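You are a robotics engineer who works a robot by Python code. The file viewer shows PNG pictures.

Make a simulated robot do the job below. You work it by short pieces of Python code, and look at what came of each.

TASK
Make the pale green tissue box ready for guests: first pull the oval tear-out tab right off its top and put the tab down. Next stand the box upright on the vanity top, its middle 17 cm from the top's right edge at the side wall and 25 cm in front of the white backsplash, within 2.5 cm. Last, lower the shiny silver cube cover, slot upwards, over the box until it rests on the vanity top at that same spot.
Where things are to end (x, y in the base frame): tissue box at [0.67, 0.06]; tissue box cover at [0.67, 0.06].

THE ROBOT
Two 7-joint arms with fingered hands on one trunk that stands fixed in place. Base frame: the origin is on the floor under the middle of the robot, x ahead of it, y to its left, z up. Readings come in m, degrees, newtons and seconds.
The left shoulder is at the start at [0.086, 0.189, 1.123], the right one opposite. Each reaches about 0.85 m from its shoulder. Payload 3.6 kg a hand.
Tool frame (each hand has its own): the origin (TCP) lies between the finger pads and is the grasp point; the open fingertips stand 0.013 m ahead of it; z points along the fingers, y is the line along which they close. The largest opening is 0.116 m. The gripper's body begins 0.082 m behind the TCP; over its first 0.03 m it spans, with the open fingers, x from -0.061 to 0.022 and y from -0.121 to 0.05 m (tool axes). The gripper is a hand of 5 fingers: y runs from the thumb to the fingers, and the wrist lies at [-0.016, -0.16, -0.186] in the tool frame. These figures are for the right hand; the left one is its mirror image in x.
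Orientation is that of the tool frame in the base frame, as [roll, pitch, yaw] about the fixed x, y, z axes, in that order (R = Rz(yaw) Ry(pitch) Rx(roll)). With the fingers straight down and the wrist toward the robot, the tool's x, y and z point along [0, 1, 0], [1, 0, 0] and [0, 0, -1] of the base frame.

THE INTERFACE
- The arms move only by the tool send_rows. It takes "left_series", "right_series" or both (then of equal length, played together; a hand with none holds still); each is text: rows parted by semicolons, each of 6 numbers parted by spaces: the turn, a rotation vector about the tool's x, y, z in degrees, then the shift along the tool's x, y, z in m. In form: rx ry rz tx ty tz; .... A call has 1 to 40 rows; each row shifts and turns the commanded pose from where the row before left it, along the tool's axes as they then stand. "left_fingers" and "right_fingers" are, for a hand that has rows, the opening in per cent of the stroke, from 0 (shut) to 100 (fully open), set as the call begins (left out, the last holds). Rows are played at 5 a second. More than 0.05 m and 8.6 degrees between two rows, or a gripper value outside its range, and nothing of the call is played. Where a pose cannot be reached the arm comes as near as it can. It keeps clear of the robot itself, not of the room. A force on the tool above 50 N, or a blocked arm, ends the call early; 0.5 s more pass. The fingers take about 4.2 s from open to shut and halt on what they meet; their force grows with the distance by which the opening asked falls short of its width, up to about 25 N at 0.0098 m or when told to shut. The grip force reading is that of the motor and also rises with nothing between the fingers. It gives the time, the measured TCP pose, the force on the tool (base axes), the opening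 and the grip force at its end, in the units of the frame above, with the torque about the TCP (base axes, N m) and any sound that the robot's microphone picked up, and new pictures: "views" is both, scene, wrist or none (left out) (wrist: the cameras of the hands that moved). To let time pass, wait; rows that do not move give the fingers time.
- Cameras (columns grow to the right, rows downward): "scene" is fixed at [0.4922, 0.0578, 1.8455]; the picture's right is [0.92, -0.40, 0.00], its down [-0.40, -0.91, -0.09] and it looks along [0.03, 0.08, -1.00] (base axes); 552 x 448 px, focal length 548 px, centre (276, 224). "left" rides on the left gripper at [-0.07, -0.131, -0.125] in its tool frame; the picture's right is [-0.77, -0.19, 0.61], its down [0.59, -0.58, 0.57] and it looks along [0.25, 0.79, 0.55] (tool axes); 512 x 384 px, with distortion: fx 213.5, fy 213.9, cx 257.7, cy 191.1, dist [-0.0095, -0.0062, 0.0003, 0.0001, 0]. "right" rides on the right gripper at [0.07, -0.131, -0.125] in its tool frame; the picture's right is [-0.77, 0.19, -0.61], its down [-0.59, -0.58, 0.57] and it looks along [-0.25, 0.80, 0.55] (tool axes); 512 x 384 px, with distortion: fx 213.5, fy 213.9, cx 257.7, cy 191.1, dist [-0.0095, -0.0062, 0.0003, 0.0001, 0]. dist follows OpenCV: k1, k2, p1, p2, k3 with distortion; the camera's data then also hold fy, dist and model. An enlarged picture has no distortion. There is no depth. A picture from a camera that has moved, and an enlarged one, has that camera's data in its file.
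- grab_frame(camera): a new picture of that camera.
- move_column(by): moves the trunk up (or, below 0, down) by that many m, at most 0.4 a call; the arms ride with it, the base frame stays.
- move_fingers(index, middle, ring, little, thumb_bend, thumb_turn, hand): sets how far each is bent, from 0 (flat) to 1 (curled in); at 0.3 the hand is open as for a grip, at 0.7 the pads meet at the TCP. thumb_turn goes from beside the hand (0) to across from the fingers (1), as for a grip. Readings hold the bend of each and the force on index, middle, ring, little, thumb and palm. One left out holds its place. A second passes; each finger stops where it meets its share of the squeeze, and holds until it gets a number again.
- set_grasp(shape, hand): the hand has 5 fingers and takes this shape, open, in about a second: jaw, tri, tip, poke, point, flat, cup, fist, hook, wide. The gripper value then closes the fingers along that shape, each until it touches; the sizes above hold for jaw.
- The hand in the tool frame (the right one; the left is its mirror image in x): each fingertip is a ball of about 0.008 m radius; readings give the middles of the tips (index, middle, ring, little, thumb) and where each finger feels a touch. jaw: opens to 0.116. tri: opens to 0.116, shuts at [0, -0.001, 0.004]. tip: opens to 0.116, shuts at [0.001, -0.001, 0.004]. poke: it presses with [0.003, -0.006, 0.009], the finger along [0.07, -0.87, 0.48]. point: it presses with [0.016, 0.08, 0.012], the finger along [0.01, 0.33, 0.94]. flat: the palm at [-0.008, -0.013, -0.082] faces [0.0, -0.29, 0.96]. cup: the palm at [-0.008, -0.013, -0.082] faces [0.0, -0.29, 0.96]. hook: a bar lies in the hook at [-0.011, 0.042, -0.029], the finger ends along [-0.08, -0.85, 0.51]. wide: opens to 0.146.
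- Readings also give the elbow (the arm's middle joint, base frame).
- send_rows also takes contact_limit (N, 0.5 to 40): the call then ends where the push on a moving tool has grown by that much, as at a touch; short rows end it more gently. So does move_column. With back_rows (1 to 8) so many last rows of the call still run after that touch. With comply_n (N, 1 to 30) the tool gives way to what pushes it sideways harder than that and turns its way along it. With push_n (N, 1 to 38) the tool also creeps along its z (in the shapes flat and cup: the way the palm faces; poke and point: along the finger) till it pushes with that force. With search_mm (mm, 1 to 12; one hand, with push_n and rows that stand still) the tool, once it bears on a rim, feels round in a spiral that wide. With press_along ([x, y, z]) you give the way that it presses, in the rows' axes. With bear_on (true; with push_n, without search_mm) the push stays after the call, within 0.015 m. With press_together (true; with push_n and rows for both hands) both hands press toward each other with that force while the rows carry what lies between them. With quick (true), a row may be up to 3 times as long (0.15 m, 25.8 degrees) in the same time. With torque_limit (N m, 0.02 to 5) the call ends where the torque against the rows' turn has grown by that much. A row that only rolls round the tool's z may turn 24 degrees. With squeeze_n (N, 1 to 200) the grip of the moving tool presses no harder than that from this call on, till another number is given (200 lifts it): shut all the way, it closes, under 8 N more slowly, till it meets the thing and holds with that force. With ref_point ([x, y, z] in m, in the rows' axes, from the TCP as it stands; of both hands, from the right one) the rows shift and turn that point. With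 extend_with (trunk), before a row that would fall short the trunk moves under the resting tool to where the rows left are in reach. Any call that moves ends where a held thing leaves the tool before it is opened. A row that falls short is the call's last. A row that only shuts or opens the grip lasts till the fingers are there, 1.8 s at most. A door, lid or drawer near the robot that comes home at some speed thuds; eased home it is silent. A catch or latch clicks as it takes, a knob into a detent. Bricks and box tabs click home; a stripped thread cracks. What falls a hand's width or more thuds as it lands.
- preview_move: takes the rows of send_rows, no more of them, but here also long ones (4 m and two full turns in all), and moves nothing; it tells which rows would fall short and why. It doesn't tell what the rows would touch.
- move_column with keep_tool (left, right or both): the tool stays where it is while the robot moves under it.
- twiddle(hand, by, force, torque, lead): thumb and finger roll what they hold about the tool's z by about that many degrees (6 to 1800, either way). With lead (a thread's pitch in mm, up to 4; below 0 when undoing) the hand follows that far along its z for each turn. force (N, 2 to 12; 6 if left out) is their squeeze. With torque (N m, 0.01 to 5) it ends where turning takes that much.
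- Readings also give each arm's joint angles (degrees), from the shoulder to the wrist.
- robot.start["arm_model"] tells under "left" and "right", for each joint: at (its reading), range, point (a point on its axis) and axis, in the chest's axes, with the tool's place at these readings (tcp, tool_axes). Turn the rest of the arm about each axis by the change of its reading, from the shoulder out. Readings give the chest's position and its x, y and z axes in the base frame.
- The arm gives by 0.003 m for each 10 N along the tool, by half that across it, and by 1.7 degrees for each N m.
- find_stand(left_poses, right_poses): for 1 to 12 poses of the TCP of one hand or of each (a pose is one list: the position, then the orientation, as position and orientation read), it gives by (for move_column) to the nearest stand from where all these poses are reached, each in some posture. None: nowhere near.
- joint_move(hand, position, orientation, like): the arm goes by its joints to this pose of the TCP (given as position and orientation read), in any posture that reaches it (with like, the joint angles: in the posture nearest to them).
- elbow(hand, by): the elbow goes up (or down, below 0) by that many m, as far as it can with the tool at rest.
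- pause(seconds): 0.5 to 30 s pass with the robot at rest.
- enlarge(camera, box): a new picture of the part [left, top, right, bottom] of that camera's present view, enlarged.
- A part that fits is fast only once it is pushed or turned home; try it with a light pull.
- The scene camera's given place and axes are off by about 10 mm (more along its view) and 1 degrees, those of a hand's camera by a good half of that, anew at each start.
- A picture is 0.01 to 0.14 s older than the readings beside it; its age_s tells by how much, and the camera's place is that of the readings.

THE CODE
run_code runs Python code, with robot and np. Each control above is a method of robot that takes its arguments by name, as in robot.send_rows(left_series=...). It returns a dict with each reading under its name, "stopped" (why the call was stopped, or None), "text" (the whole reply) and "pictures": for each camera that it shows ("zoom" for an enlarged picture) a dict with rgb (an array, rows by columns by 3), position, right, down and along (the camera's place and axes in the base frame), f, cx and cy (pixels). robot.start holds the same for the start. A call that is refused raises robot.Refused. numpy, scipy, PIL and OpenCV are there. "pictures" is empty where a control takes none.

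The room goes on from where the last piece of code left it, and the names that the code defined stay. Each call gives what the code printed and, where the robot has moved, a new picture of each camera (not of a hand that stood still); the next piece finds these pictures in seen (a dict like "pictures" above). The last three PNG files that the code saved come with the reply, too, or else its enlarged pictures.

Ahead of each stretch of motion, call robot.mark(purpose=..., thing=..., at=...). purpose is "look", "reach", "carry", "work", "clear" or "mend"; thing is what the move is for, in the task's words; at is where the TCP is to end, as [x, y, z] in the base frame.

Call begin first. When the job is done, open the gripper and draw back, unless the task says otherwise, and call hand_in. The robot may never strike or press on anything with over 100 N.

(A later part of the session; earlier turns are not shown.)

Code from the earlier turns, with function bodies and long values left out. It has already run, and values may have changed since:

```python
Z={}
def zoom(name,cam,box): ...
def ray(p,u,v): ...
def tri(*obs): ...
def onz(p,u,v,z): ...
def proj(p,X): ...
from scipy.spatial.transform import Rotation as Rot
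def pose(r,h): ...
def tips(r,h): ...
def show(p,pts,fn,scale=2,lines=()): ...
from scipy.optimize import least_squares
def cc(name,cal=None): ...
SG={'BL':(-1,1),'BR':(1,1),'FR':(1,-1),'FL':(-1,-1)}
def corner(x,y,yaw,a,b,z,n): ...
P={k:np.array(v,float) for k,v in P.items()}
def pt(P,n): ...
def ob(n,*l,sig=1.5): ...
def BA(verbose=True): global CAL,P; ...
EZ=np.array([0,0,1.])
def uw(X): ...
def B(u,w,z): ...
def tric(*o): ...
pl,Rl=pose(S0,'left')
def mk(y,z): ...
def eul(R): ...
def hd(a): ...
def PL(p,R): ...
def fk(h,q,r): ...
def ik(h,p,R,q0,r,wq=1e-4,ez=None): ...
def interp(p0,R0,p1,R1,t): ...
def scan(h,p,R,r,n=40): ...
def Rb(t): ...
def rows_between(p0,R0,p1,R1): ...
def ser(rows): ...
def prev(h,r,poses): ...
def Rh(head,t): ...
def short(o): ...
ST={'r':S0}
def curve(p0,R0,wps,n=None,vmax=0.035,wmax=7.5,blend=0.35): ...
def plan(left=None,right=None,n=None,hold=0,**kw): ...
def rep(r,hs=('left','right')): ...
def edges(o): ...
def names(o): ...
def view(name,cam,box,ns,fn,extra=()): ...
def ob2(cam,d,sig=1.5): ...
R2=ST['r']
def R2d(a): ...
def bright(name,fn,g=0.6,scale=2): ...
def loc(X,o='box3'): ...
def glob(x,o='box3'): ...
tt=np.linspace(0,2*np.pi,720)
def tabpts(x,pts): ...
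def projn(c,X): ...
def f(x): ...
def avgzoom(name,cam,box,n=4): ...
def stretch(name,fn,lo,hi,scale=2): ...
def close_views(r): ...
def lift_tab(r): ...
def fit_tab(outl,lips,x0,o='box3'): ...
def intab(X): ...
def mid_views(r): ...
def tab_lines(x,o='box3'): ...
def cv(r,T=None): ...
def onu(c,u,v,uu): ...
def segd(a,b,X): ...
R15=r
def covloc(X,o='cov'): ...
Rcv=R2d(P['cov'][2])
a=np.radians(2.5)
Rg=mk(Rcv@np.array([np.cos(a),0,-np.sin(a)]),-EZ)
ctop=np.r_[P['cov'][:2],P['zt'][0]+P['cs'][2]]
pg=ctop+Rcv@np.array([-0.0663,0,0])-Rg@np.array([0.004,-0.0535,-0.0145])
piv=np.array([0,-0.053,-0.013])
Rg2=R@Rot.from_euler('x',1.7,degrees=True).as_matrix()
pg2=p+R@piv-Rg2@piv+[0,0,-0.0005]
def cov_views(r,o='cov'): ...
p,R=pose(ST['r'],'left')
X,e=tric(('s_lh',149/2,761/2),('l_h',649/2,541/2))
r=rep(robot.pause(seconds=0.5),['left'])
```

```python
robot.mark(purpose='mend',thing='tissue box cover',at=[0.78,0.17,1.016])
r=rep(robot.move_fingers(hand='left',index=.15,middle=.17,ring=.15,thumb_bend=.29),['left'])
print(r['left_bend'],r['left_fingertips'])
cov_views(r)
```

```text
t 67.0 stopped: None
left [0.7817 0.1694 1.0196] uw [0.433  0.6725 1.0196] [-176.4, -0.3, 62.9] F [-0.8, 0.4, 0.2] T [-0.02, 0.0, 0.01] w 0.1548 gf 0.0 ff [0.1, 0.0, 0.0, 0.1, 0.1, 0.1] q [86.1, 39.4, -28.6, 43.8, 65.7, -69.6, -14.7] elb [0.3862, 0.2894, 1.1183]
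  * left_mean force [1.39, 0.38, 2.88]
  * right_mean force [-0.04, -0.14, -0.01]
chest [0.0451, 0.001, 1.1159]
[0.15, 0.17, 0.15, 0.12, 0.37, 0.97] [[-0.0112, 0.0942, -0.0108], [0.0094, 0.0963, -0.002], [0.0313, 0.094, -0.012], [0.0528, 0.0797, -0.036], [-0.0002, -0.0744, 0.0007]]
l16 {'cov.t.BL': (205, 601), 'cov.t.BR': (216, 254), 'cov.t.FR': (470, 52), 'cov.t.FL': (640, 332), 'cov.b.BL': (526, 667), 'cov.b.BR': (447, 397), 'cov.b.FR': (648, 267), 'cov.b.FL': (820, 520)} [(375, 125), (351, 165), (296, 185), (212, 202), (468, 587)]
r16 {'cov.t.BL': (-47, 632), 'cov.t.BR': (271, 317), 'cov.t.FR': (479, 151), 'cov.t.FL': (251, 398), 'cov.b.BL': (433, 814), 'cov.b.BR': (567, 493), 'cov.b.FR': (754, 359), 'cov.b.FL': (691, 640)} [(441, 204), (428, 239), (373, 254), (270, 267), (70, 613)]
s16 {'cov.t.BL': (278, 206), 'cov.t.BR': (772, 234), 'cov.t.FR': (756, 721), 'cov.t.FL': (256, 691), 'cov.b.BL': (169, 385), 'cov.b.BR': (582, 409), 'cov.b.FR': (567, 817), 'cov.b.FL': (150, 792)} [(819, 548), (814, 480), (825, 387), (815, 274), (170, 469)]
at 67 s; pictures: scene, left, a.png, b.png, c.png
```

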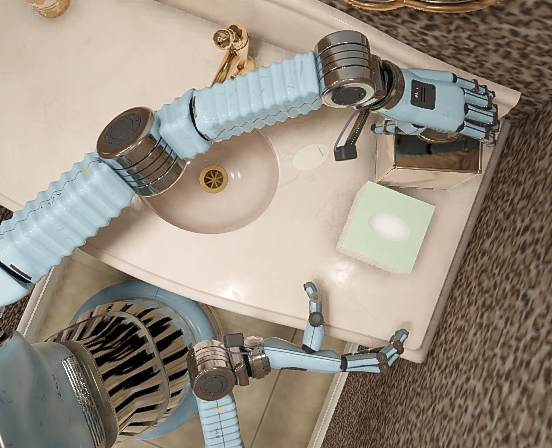

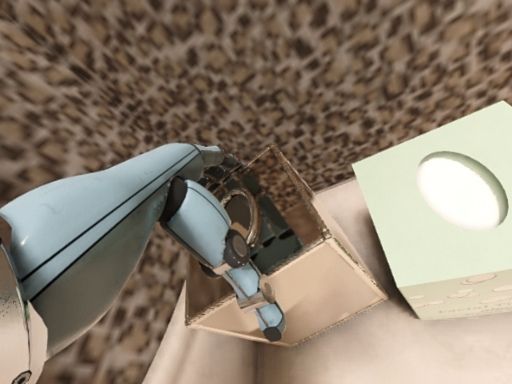

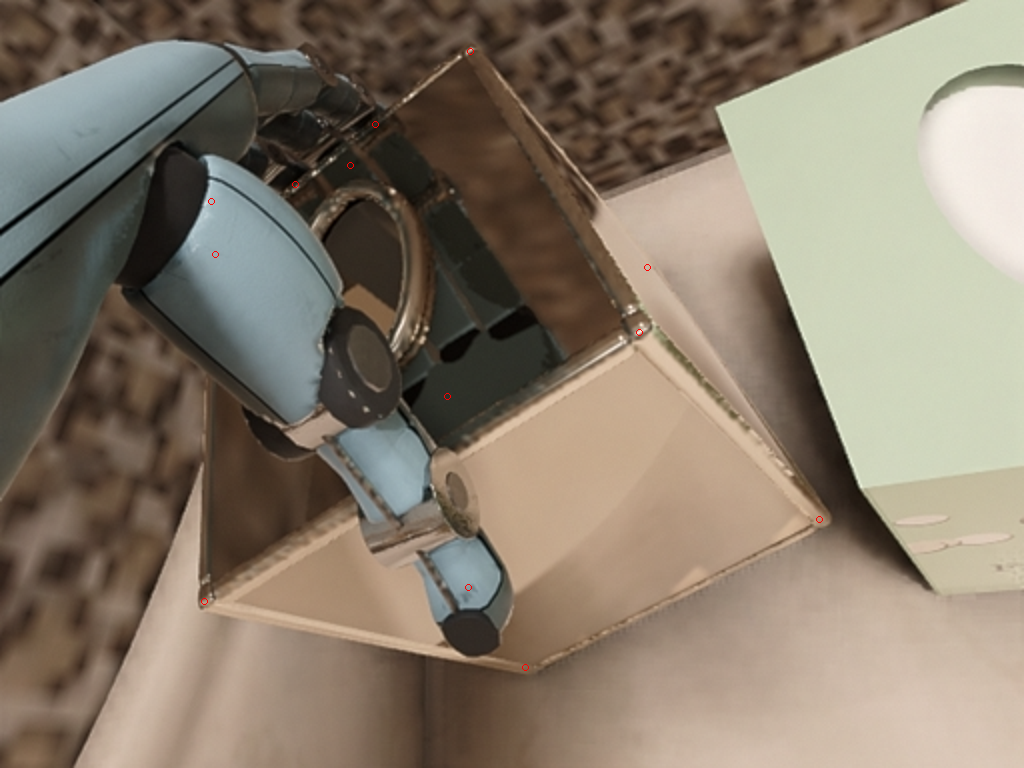

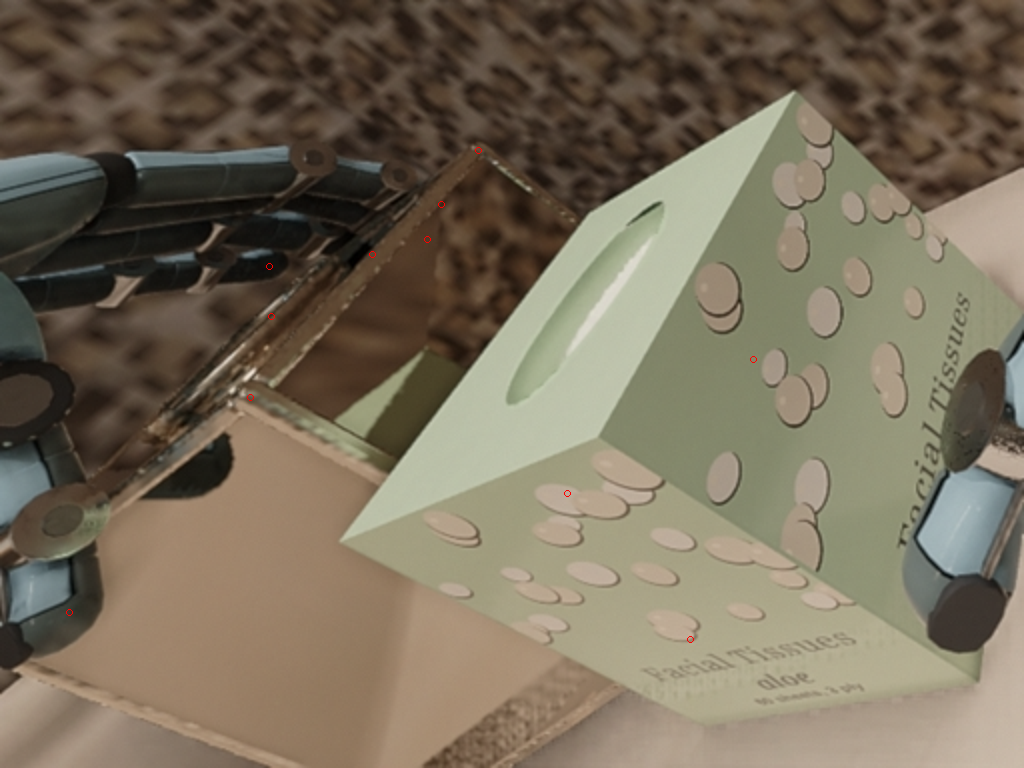

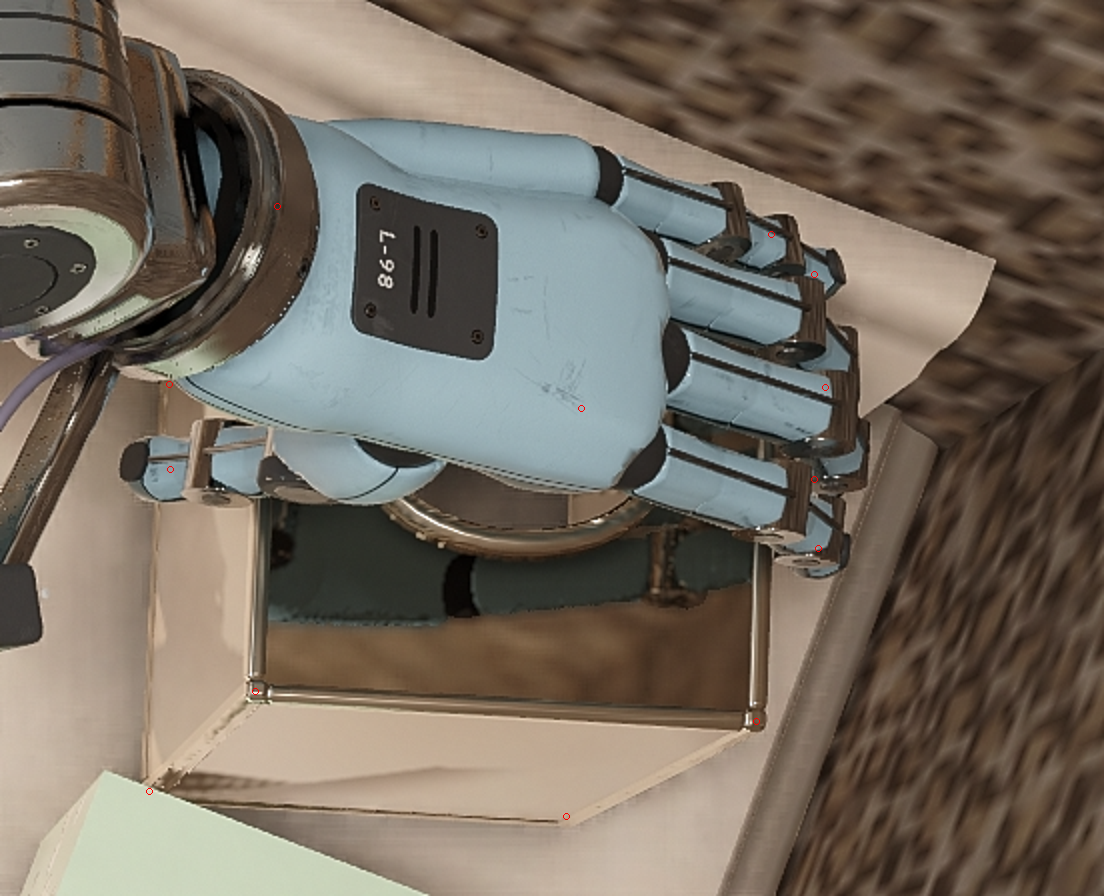

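```python
a=np.radians(1.5);Rg=mk(Rcv@np.array([np.cos(a),0,-np.sin(a)]),-EZ)
pg=ctop+Rcv@np.array([-0.0655,0,0.002])-Rg@np.array([0.004,-0.0535,-0.0195]);print(pg)
r=rep(robot.send_rows(**plan(left=[(pg,Rg)],n=3)),['left'])
r=rep(robot.set_grasp(shape='jaw',hand='left'),['left'])
print(r['left_bend'],r['left_fingertips']);print([covloc(t) for t in tips(r,'left')])
cov_views(r)
```

```text
[0.7817 0.1696 1.0156]
t 68.0 stopped: None
left [0.7812 0.1703 1.0166] uw [0.432  0.6728 1.0166] [-178.2, 0.2, 62.8] F [-1.1, 0.6, 0.5] T [0.02, 0.05, 0.01] w 0.154 gf 1.4 ff [0.0, 0.1, 0.1, 0.0, 2.1, 0.1] q [83.7, 40.3, -27.7, 47.3, 65.9, -68.1, -13.5] elb [0.383, 0.293, 1.1102]
  * left_touch [None, None, None, None, [-0.0014, -0.0535, -0.0178]]
  * left joints allow a turn about the tool's z of [10.0, -70.0]
chest [0.0448, 0.001, 1.116]
t 68.9 stopped: None
left [0.7815 0.1692 1.0179] uw [0.433  0.6722 1.0179] [-178.6, 0.1, 62.8] F [3.0, 1.0, 3.5] T [-0.01, -0.19, -0.05] w 0.1066 gf 0.1 ff [20.6, 9.1, 14.1, 6.9, 41.1, 0.0] q [83.8, 40.2, -27.5, 47.0, 66.0, -67.9, -13.8] elb [0.3851, 0.2968, 1.1112]
  * left_touch [[-0.0109, 0.0753, -0.0199], [0.01, 0.0764, 0.0015], [0.0289, 0.0754, -0.0119], [0.0475, 0.0732, -0.0221], [-0.0033, -0.0563, -0.0171]]
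chest [0.0452, 0.001, 1.116]
[0.21, 0.24, 0.23, 0.23, 0.37, 0.96] [[-0.0108, 0.0827, -0.004], [0.0099, 0.08, 0.0026], [0.0296, 0.0797, -0.0061], [0.0478, 0.0731, -0.0257], [-0.0023, -0.0729, 0.0016]]
[array([ 0.0702, -0.0154, -0.0146]), array([ 0.0674,  0.0053, -0.0211]), array([ 0.0674,  0.025 , -0.0125]), array([0.0613, 0.0432, 0.0073]), array([-0.0855, -0.0065, -0.0164])]
l16 {'cov.t.BL': (187, 608), 'cov.t.BR': (214, 259), 'cov.t.FR': (471, 56), 'cov.t.FL': (634, 331), 'cov.b.BL': (524, 693), 'cov.b.BR': (449, 412), 'cov.b.FR': (654, 281), 'cov.b.FL': (831, 543)} [(388, 153), (360, 198), (308, 214), (238, 223), (476, 590)]
r16 {'cov.t.BL': (-49, 632), 'cov.t.BR': (270, 316), 'cov.t.FR': (478, 150), 'cov.t.FL': (250, 398), 'cov.b.BL': (432, 813), 'cov.b.BR': (567, 493), 'cov.b.FR': (753, 359), 'cov.b.FL': (690, 640)} [(434, 226), (411, 265), (363, 278), (283, 285), (100, 612)]
s16 {'cov.t.BL': (278, 206), 'cov.t.BR': (772, 234), 'cov.t.FR': (756, 721), 'cov.t.FL': (256, 691), 'cov.b.BL': (169, 385), 'cov.b.BR': (582, 409), 'cov.b.FR': (567, 817), 'cov.b.FL': (150, 792)} [(766, 550), (749, 478), (763, 396), (769, 303), (171, 483)]
at 70 s; pictures: scene, left, a.png, b.png, c.png
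```

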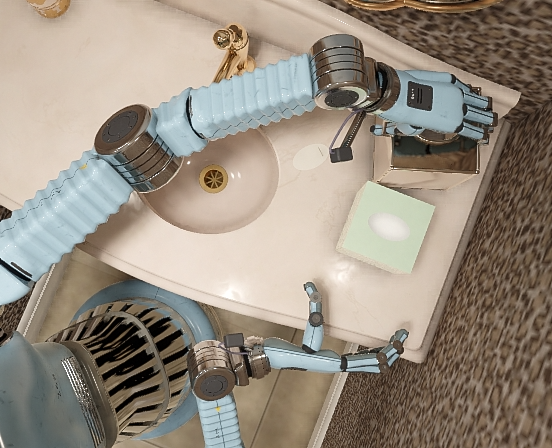

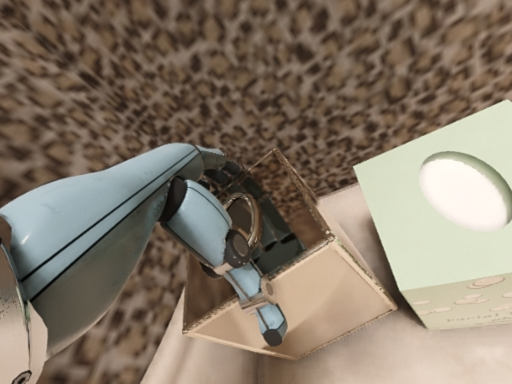

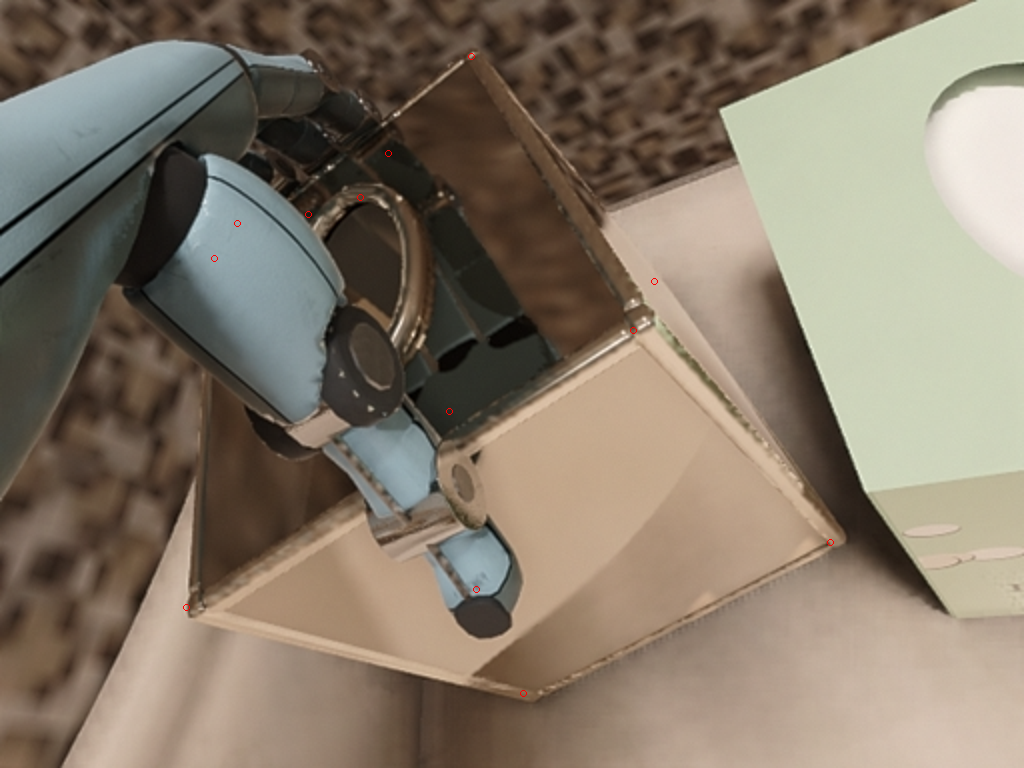

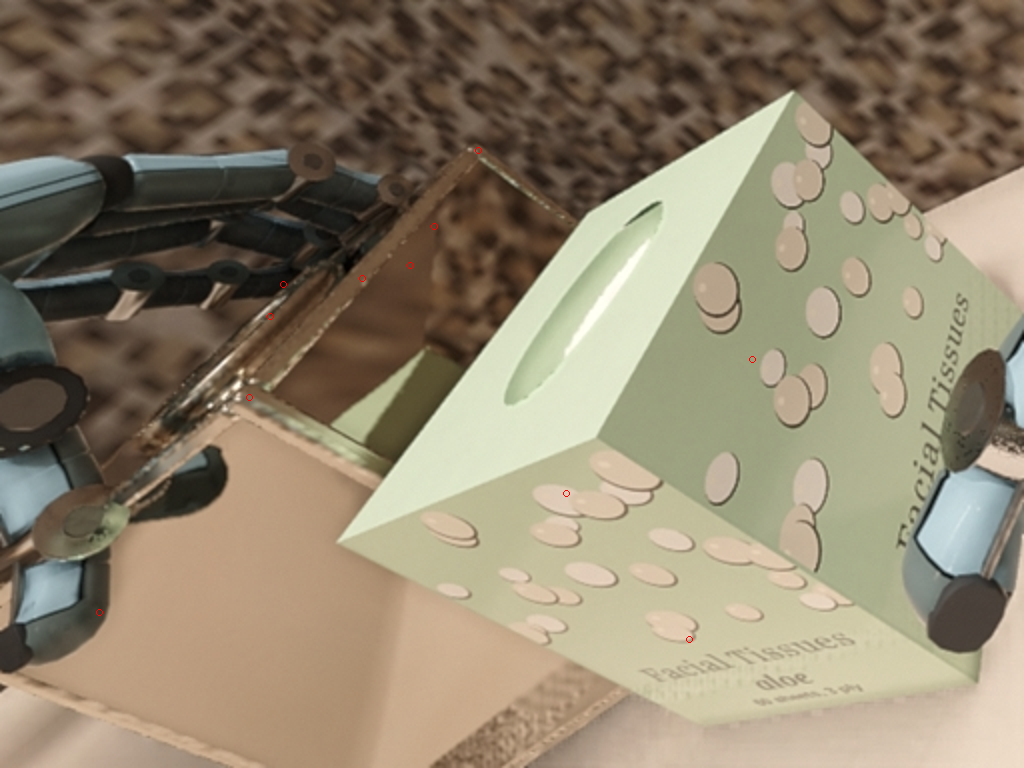

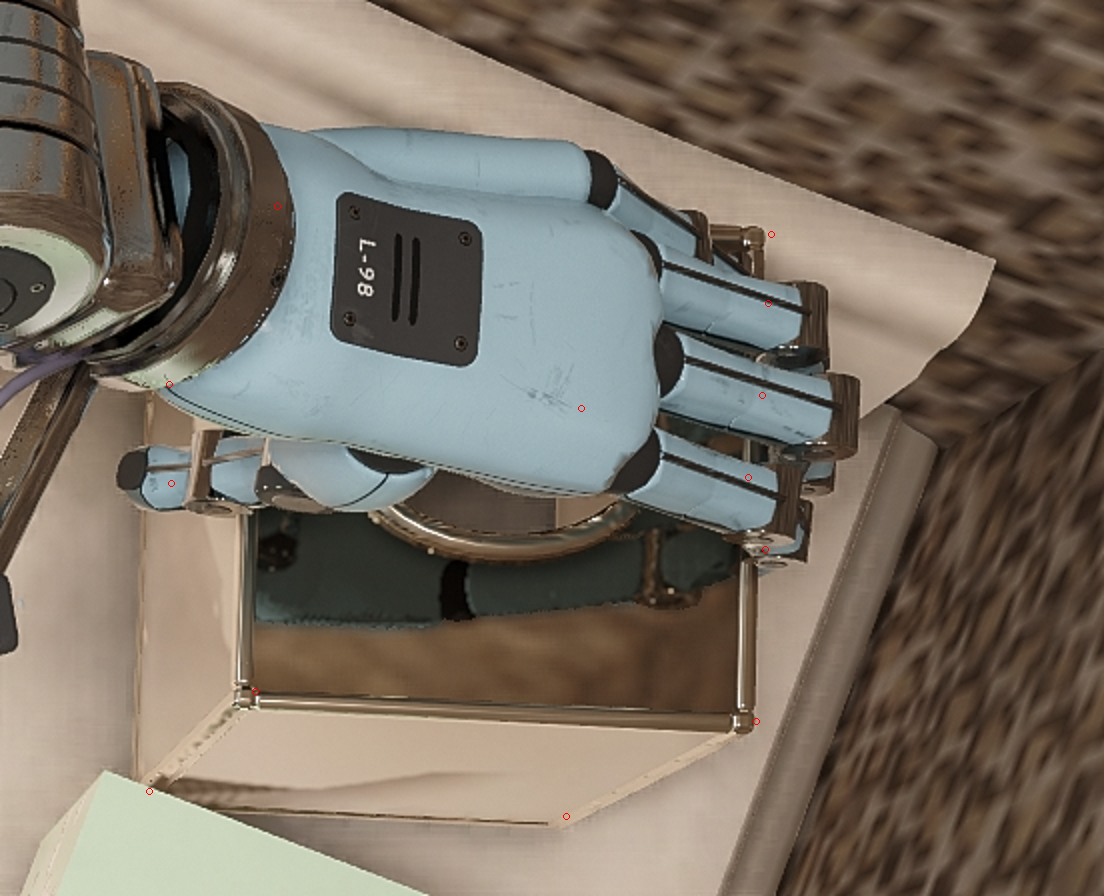

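```python
R17=ST['r'];p,R=pose(R17,'left')
robot.mark(purpose='carry',thing='tissue box cover',at=[0.663,0.065,1.017])
r=rep(robot.send_rows(**plan(left=[(p+B(-0.003,0,0.02),R)],n=4,hold=2)),['left']);R18=r
print(r['left_bend'],r['left_fingertips'])
p,R=pose(r,'left');p0,R0=pose(R17,'left')
CV=[p+R@(R0.T@(pt(P,n)+Rcv@[-0.003,-0.001,0]-p0)) for n in names('cov')]
view('l18','left',[170,130,410,375],[],'a.png',CV)
view('r18','right',[0,185,170,384],[],'b.png',CV)
view('s18','scene',[350,50,540,200],[],'c.png',CV)
```

```text
t 72.2 stopped: None
left [0.7798 0.1721 1.0352] uw [0.4297 0.6731 1.0352] [-178.4, 0.2, 62.9] F [1.5, -1.2, -1.2] T [-0.01, -0.05, -0.05] w 0.1052 gf 0.1 ff [0.1, 0.0, 0.1, 0.0, 1.7, 0.0] q [85.5, 40.8, -27.3, 46.7, 66.2, -69.8, -13.7] elb [0.3835, 0.2947, 1.1217]
  * left_mean force [1.44, -0.97, 0.21]
  * left_touch [None, None, None, None, [-0.0031, -0.0754, 0.0025]]
  * right_mean force [0.19, -0.45, -0.09]
  * left joints allow a turn about the tool's z of [10.0, -70.0]
chest [0.0453, 0.0009, 1.1159]
[0.32, 0.33, 0.31, 0.33, 0.37, 0.98] [[-0.008, 0.0629, 0.0051], [0.0102, 0.0617, 0.0065], [0.0271, 0.0665, -0.0001], [0.0424, 0.0629, -0.0168], [-0.0003, -0.0672, 0.0039]]
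l18 {} [(181, 608), (204, 260), (460, 58), (627, 333), (513, 690), (437, 411), (641, 281), (818, 541)]
r18 {} [(-140, 636), (216, 318), (423, 149), (162, 393), (370, 822), (521, 498), (707, 362), (630, 644)]
s18 {} [(269, 179), (773, 207), (758, 704), (247, 674), (158, 366), (577, 390), (563, 805), (139, 780)]
at 74 s; pictures: scene, left, a.png, b.png, c.png
```

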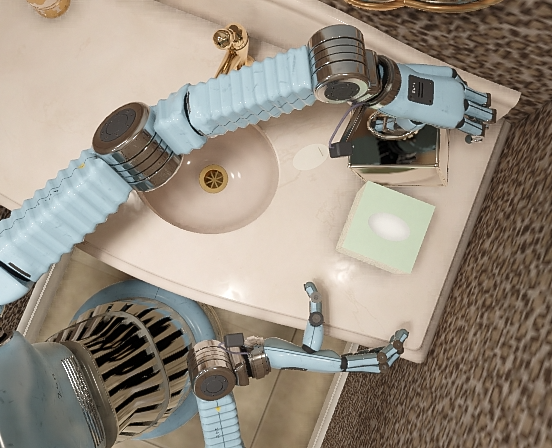

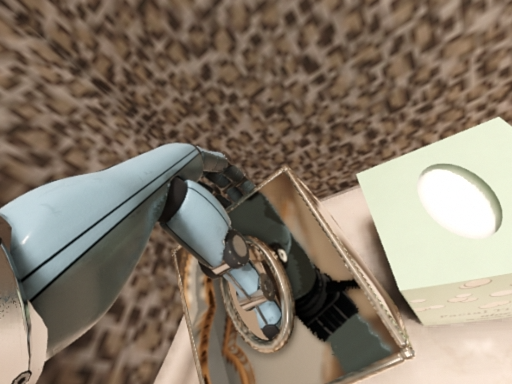

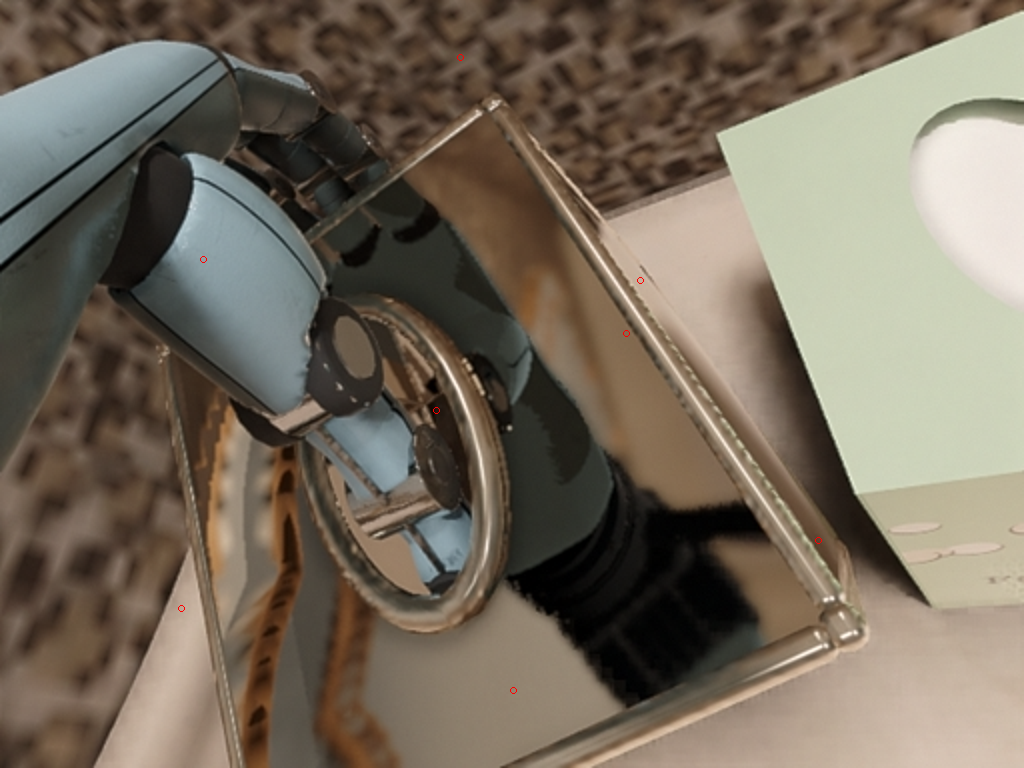

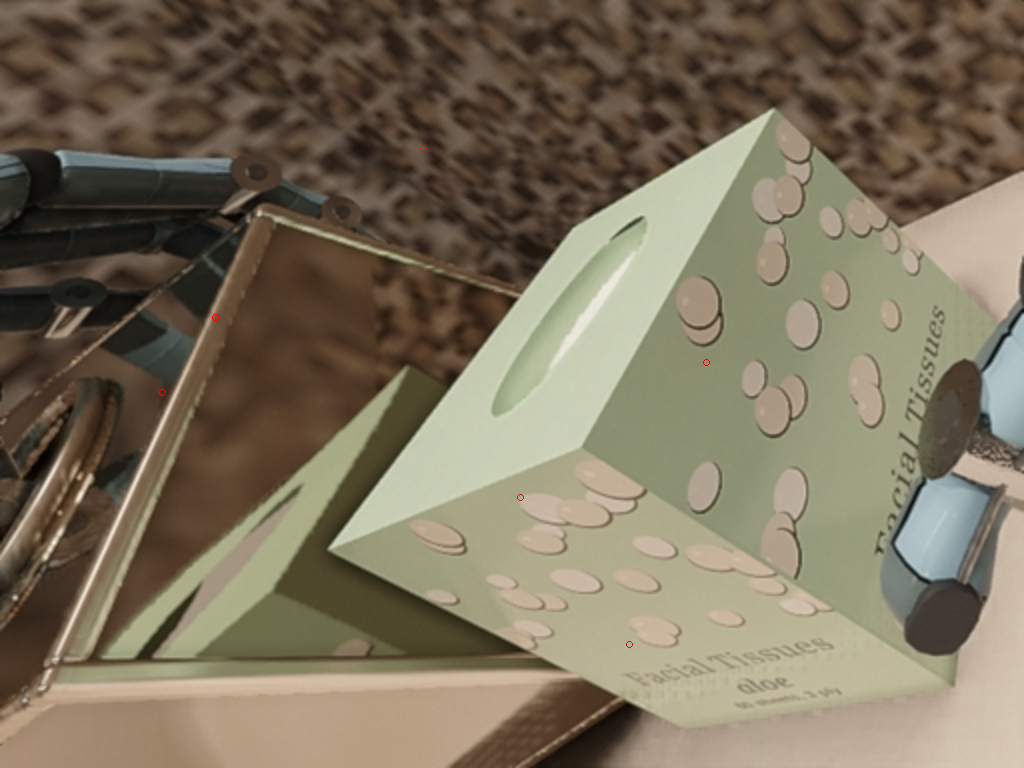

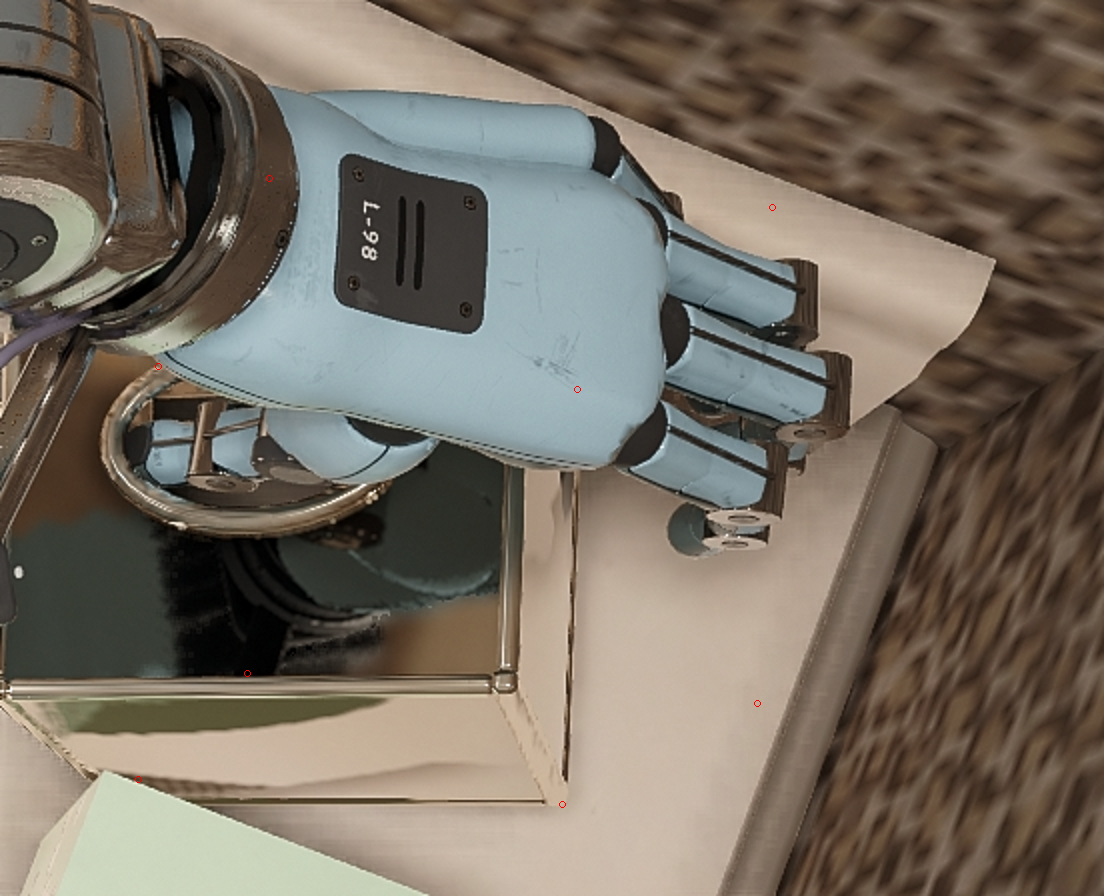

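```python
def cpt(x,n):
    l,c=n.split('.');s,t=SG[c]
    return x[:3]+Rot.from_euler('xyz',x[3:]).apply([s*P['cs'][0]/2,t*P['cs'][1]/2,P['cs'][2] if l=='t' else 0])
def fit_cov(obs,x0):
    cams={c:cc(c) for c in obs}
    f=lambda x:np.concatenate([(proj(cams[c],cpt(x,n))+.25)*2-uv for c,d in obs.items() for n,uv in d.items()])
    s=least_squares(f,x0,x_scale=[.001]*3+[.01]*3,loss='soft_l1',f_scale=4);print('cover',s.x[:3],np.degrees(s.x[3:]),s.fun.round(0));return s.x
CN=[f'{l}.{n}' for l in 'tb' for n in SG]
X18=fit_cov({'s18':{'t.FR':(505,681),'t.FL':(0,690),'b.FR':(558,800)},'l18':{'t.FR':(492,105),'t.FL':(846,627),'t.BR':(165,352)},'r18':{'t.FR':(262,212),'t.FL':(58,673)}},[.79,.17,.89,0,-.35,-.45])
for n in CN:print(n,covloc(cpt(X18,n)),uw(cpt(X18,n)))
p,R=pose(R18,'left');print([covloc(t) for t in tips(R18,'left')],Z['l18']['position']-R@np.array([-.07,-.131,-.125]),p)
c=cc('s_cov')
for nm,pts in (('inner',[(208,197),(338,204),(272,162),(272,235)]),('outer',[(195,196),(350,205),(272,150),(272,247)])):print(nm,[covloc(onz(c,*q,1.038)) for q in pts])
p2,Rr2=pose(R2,'left')
for n,a,b in (('thIP',(337,186),(254,92)),('idxDIP',(290,25),(385,20))):
    X,e=tric(('l2_box',a[0]/2,a[1]/2),('r2_box',b[0]/2,b[1]/2));print(n,Rr2.T@(X-p2),e)
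```

```text
cover [0.7862 0.1696 0.8943] [ -0.298  -19.8389 -28.5521] [ 18.   2.  12. -14.   5.   2.   1.   7.   4.  53.  -7.   5.  17.  -4.  -1.  -2.]
t.BL [-0.122   0.066  -0.0093] [0.3072 0.7055 1.0252]
t.BR [-0.0018  0.0628  0.0341] [0.4225 0.7395 1.0686]
t.FR [-0.0053 -0.0653  0.0348] [0.4586 0.6166 1.0692]
t.FL [-0.1256 -0.0621 -0.0086] [0.3432 0.5825 1.0258]
b.BL [-0.0669  0.0637 -0.1622] [0.3603 0.7203 0.8723]
b.BR [ 0.0534  0.0605 -0.1188] [0.4757 0.7544 0.9157]
b.FR [ 0.0498 -0.0676 -0.1181] [0.5117 0.6314 0.9163]
b.FL [-0.0704 -0.0644 -0.1615] [0.3964 0.5973 0.8729]
[array([ 0.0473, -0.0107, -0.0061]), array([ 0.0461,  0.0075, -0.0075]), array([ 0.0511,  0.0244, -0.0011]), array([0.048 , 0.0398, 0.0156]), array([-0.0827, -0.0029, -0.0013])] [0.7796 0.1727 1.0354] [0.7798 0.1721 1.0352]
inner [array([-0.0326, -0.001 ,  0.0035]), array([ 0.0322, -0.0007,  0.0035]), array([-0.0014,  0.0187,  0.0035]), array([ 0.    , -0.0185,  0.0035])]
outer [array([-0.0391, -0.0009,  0.0035]), array([ 0.0382, -0.0009,  0.0035]), array([-0.0016,  0.0249,  0.0035]), array([ 0.0002, -0.0246,  0.0035])]
thIP [-0.0108 -0.025  -0.0152] [0. 0.]
idxDIP [-0.0037  0.0397 -0.0072] [0.0005 0.0005]
at 74 s; pictures: none, as the robot has not moved
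```

```python
r=ST['r'];p,R=pose(r,'left');th_=np.array([-0.0003,-0.0672,0.0039])
def Rpitch(a,yaw=None):
    a=np.radians(a);return mk((Rcv if yaw is None else R2d(yaw))@np.array([np.cos(a),0,-np.sin(a)]),-EZ)
wp=[]
for x,z,a in ((-0.072,-0.006,-1.5),(-0.048,-0.007,-8.5),(-0.023,-0.008,-15)):
    Rk=Rpitch(a);wp.append((ctop+Rcv@np.array([x,-0.002,z])-Rk@th_,Rk))
robot.mark(purpose='mend',thing='tissue box cover',at=[float(v) for v in wp[-1][0]])
pa=plan(left=wp,vmax=0.005)
o=robot.preview_move(**pa);print(short(o),len(pa['left_series'].split(';')))
if 'every row is in reach' in o:
    r=rep(robot.send_rows(**pa),['left']);R19=r
    print([covloc(t) for t in tips(r,'left')])
view('l19','left',[150,130,450,384],names('cov'),'a.png')
view('r19','right',[0,185,170,384],names('cov'),'b.png')
view('s19','scene',[350,50,540,200],names('cov'),'c.png')
```

```text
every row is in reach 14
t 77.2 stopped: None
left [0.8288 0.1485 1.0467] uw [0.481  0.6911 1.0467] [165.4, 0.1, 62.8] F [1.3, -0.4, 0.0] T [-0.02, -0.02, 0.01] w 0.1147 gf 0.1 ff [0.0, 0.1, 0.0, 0.0, 0.0, 0.0] q [81.7, 37.2, -22.3, 45.4, 66.8, -52.2, -19.1] elb [0.3864, 0.2818, 1.0943]
  * left joints allow a turn about the tool's z of [0.0, -70.0]
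chest [0.0451, 0.001, 1.1159]
[array([ 0.1034, -0.0101,  0.0251]), array([0.1042, 0.0075, 0.0233]), array([0.1038, 0.0255, 0.0284]), array([0.0961, 0.0425, 0.0442]), array([-0.0238, -0.0018, -0.0089])]
l19 {'cov.t.BL': (153, 843), 'cov.t.BR': (254, 386), 'cov.t.FR': (535, 195), 'cov.t.FL': (748, 563), 'cov.b.BL': (578, 1043), 'cov.b.BR': (493, 592), 'cov.b.FR': (743, 464), 'cov.b.FL': (1041, 907)} []
r19 {'cov.t.BL': (-47, 635), 'cov.t.BR': (264, 327), 'cov.t.FR': (467, 166), 'cov.t.FL': (245, 407), 'cov.b.BL': (422, 812), 'cov.b.BR': (553, 500), 'cov.b.FR': (735, 369), 'cov.b.FL': (674, 643)} []
s19 {'cov.t.BL': (278, 206), 'cov.t.BR': (772, 234), 'cov.t.FR': (756, 721), 'cov.t.FL': (256, 691), 'cov.b.BL': (169, 385), 'cov.b.BR': (582, 409), 'cov.b.FR': (567, 817), 'cov.b.FL': (150, 792)} []
at 77 s; pictures: scene, left, a.png, b.png, c.png
```

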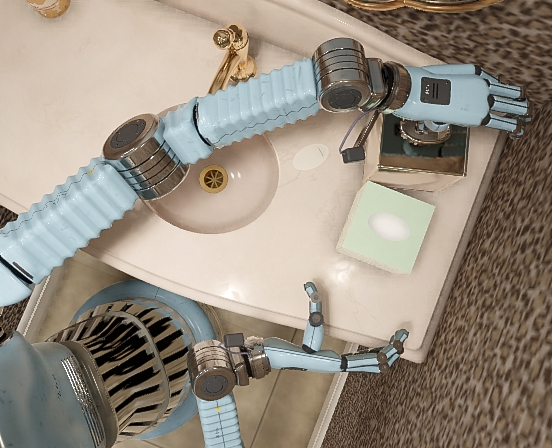

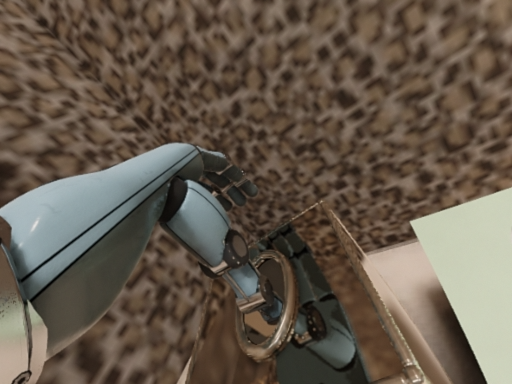

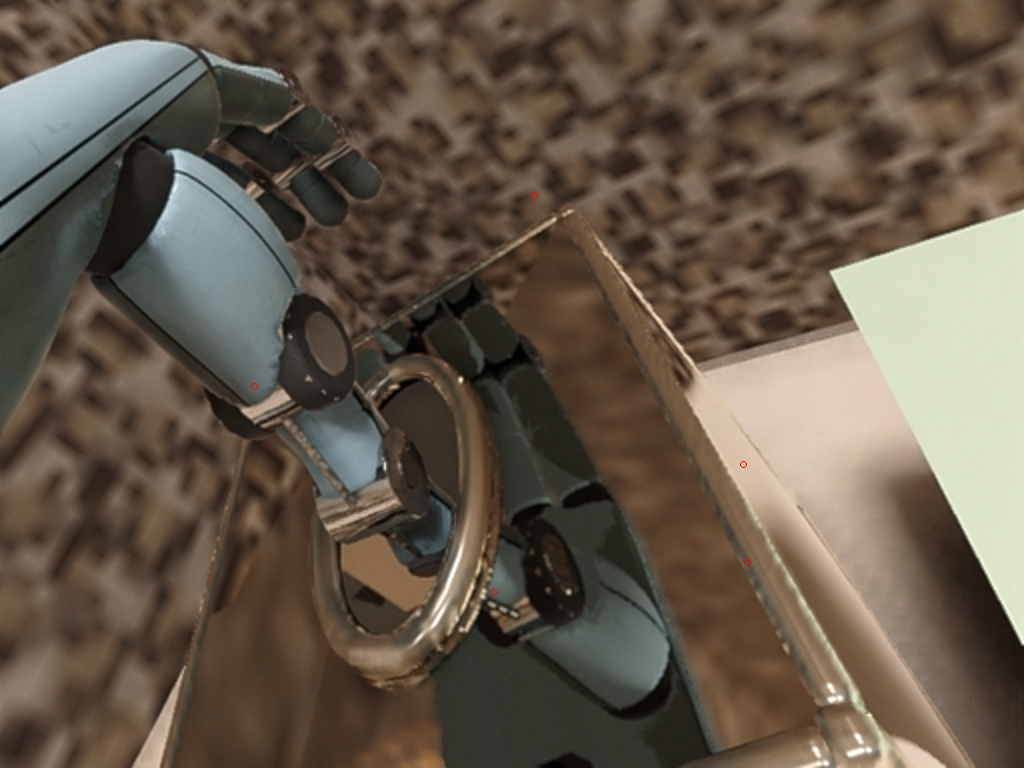

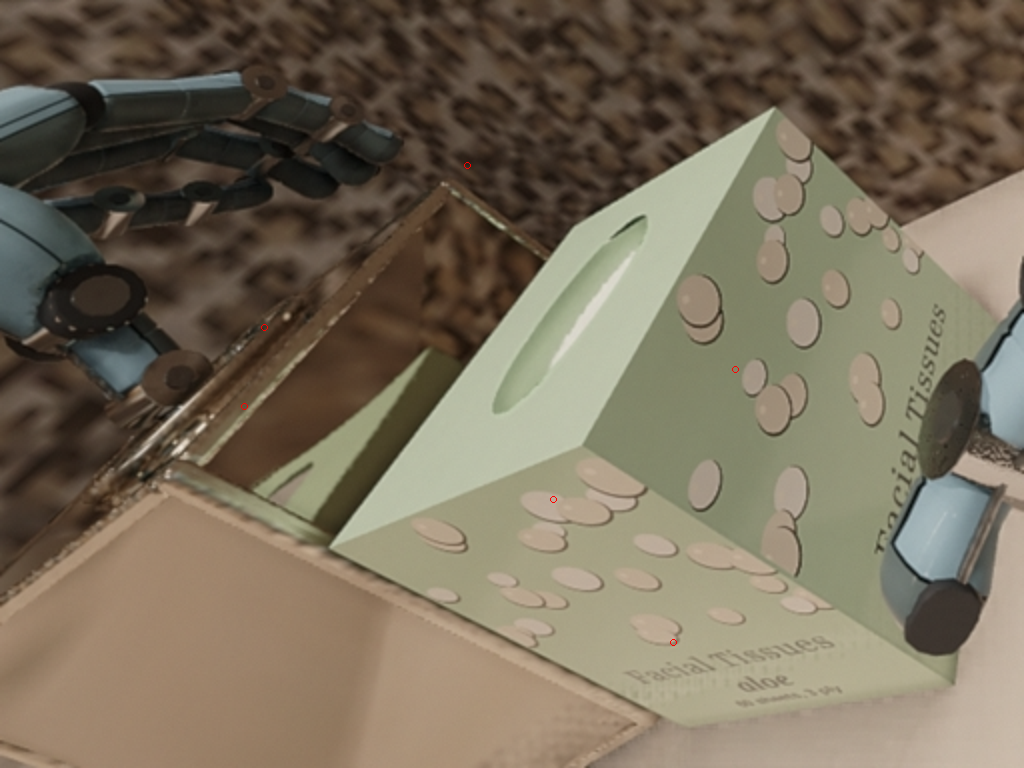

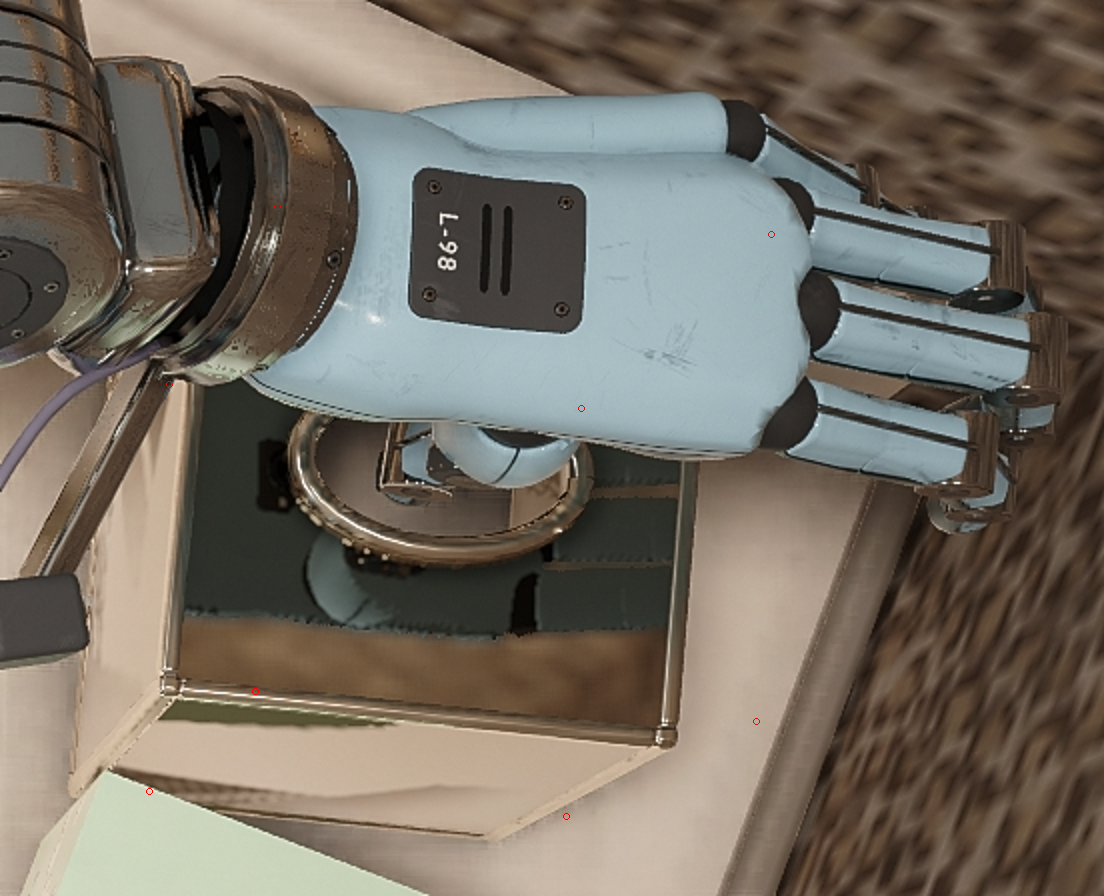

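```python
X19=fit_cov({'s19':{'t.FR':(664,738),'t.FL':(171,684),'b.FR':(495,836),'b.FL':(78,790)},'l19':{'t.FR':(567,214),'t.FL':(850,735)},'r19':{'t.FR':(448,187),'t.FL':(170,470)}},[.775,.177,.872,0,0,-.52])
P['cov2']=np.array([X19[0],X19[1],X19[5]]);print(uw(X19[:3]),[uw(cpt(X19,n)) for n in ('b.FL','b.FR')])
Rc2=R2d(X19[5]);ct2=np.r_[X19[:2],ctop[2]]
Rs=Rpitch(0,X19[5]);ps=ct2+Rc2@np.array([-0.0655+0.003,0.0015,-0.013])
r=ST['r'];p,R=pose(r,'left')
robot.mark(purpose='reach',thing='tissue box cover',at=[float(v) for v in ps])
pa=plan(left=[(p+Rc2@np.array([-0.006,0,0.04]),R,0.3),(ps+[0,0,0.05],Rs)],vmax=0.025)
o=robot.preview_move(**pa);print(short(o))
if 'every row is in reach' in o:
    r=rep(robot.send_rows(**pa),['left'])
    r=rep(robot.set_grasp(shape='tip',hand='left'),['left']);R20=r
    print(r['left_fingertips'],[covloc(t,'cov2') for t in tips(r,'left')])
SL=[ct2+Rc2@np.array([.0325*np.cos(t),.0185*np.sin(t),0.0035]) for t in tt[::45]]
view('l20','left',[150,130,450,384],names('cov2'),'a.png',SL)
view('r20','right',[0,185,170,384],names('cov2'),'b.png',tips(r,'left'))
view('s20','scene',[330,60,500,205],names('cov2'),'c.png',SL)
```

```text
cover [0.775  0.1724 0.8732] [ -0.4346   0.1393 -29.6148] [ 6. -0. -1.  2. -2. -1. -2.  1. -0. -3. -1.  1. -1. -4.  2.  3.]
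[0.4261 0.6699 0.8732] [array([0.3815, 0.5912, 0.8739]), array([0.5047, 0.6251, 0.8736])]
every row is in reach
t 79.1 stopped: None
left [0.722  0.2029 1.0713] uw [0.3671 0.654  1.0713] [179.7, -0.1, 60.7] F [0.1, -0.6, -0.7] T [0.0, 0.0, 0.0] w 0.1148 gf 0.1 ff [0.1, 0.0, 0.1, 0.0, 0.1, 0.1] q [77.4, 51.2, -21.3, 67.8, 70.3, -76.9, -8.0] elb [0.3503, 0.3551, 1.1042]
  * left joints allow a turn about the tool's z of [20.0, -100.0]
chest [0.0451, 0.0011, 1.1159]
t 80.0 stopped: None
left [0.7222 0.2027 1.0715] uw [0.3673 0.654  1.0715] [179.8, 0.0, 60.7] F [-0.5, -0.2, -0.8] T [0.01, -0.02, -0.05] w 0.1055 gf 0.0 ff [0.0, 0.1, 0.1, 0.2, 0.1, 0.0] q [77.5, 51.2, -21.3, 67.6, 70.4, -77.0, -8.0] elb [0.349, 0.3555, 1.105]
chest [0.0451, 0.0011, 1.1159]
[[-0.0008, 0.0657, 0.0041], [0.0098, -0.0182, -0.0353], [0.0269, -0.0252, -0.0449], [0.0369, -0.0287, -0.0522], [0.0004, -0.0671, 0.003]] [array([ 0.0048, -0.0002,  0.0332]), array([-0.0793,  0.0099,  0.0723]), array([-0.0864,  0.027 ,  0.0818]), array([-0.09  ,  0.037 ,  0.0891]), array([-0.128 ,  0.0003,  0.0338])]
l20 {'cov2.t.BL': (296, 453), 'cov2.t.BR': (278, 233), 'cov2.t.FR': (475, 85), 'cov2.t.FL': (594, 264), 'cov2.b.BL': (508, 561), 'cov2.b.BR': (444, 362), 'cov2.b.FR': (608, 258), 'cov2.b.FL': (737, 442)} [(379, 195), (368, 207), (360, 224), (357, 244), (359, 264), (366, 283), (378, 296), (393, 301), (409, 295), (422, 281), (430, 260), (432, 237), (427, 216), (417, 200), (405, 191), (391, 190)]
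r20 {'cov2.t.BL': (-108, 697), 'cov2.t.BR': (248, 346), 'cov2.t.FR': (453, 185), 'cov2.t.FL': (183, 475), 'cov2.b.BL': (401, 870), 'cov2.b.BR': (551, 523), 'cov2.b.FR': (739, 397), 'cov2.b.FL': (661, 714)} [(140, 329), (-424, 542), (-580, 594), (-684, 620), (-550, 893)]
s20 {'cov2.t.BL': (376, 147), 'cov2.t.BR': (900, 200), 'cov2.t.FR': (859, 716), 'cov2.t.FL': (328, 661), 'cov2.b.BL': (272, 337), 'cov2.b.BR': (710, 382), 'cov2.b.FR': (673, 814), 'cov2.b.FL': (231, 768)} [(754, 440), (746, 410), (719, 383), (676, 362), (625, 351), (574, 352), (529, 364), (497, 385), (485, 412), (493, 442), (520, 469), (562, 490), (614, 501), (666, 500), (711, 488), (742, 467)]
at 80 s; pictures: scene, left, a.png, b.png, c.png
```

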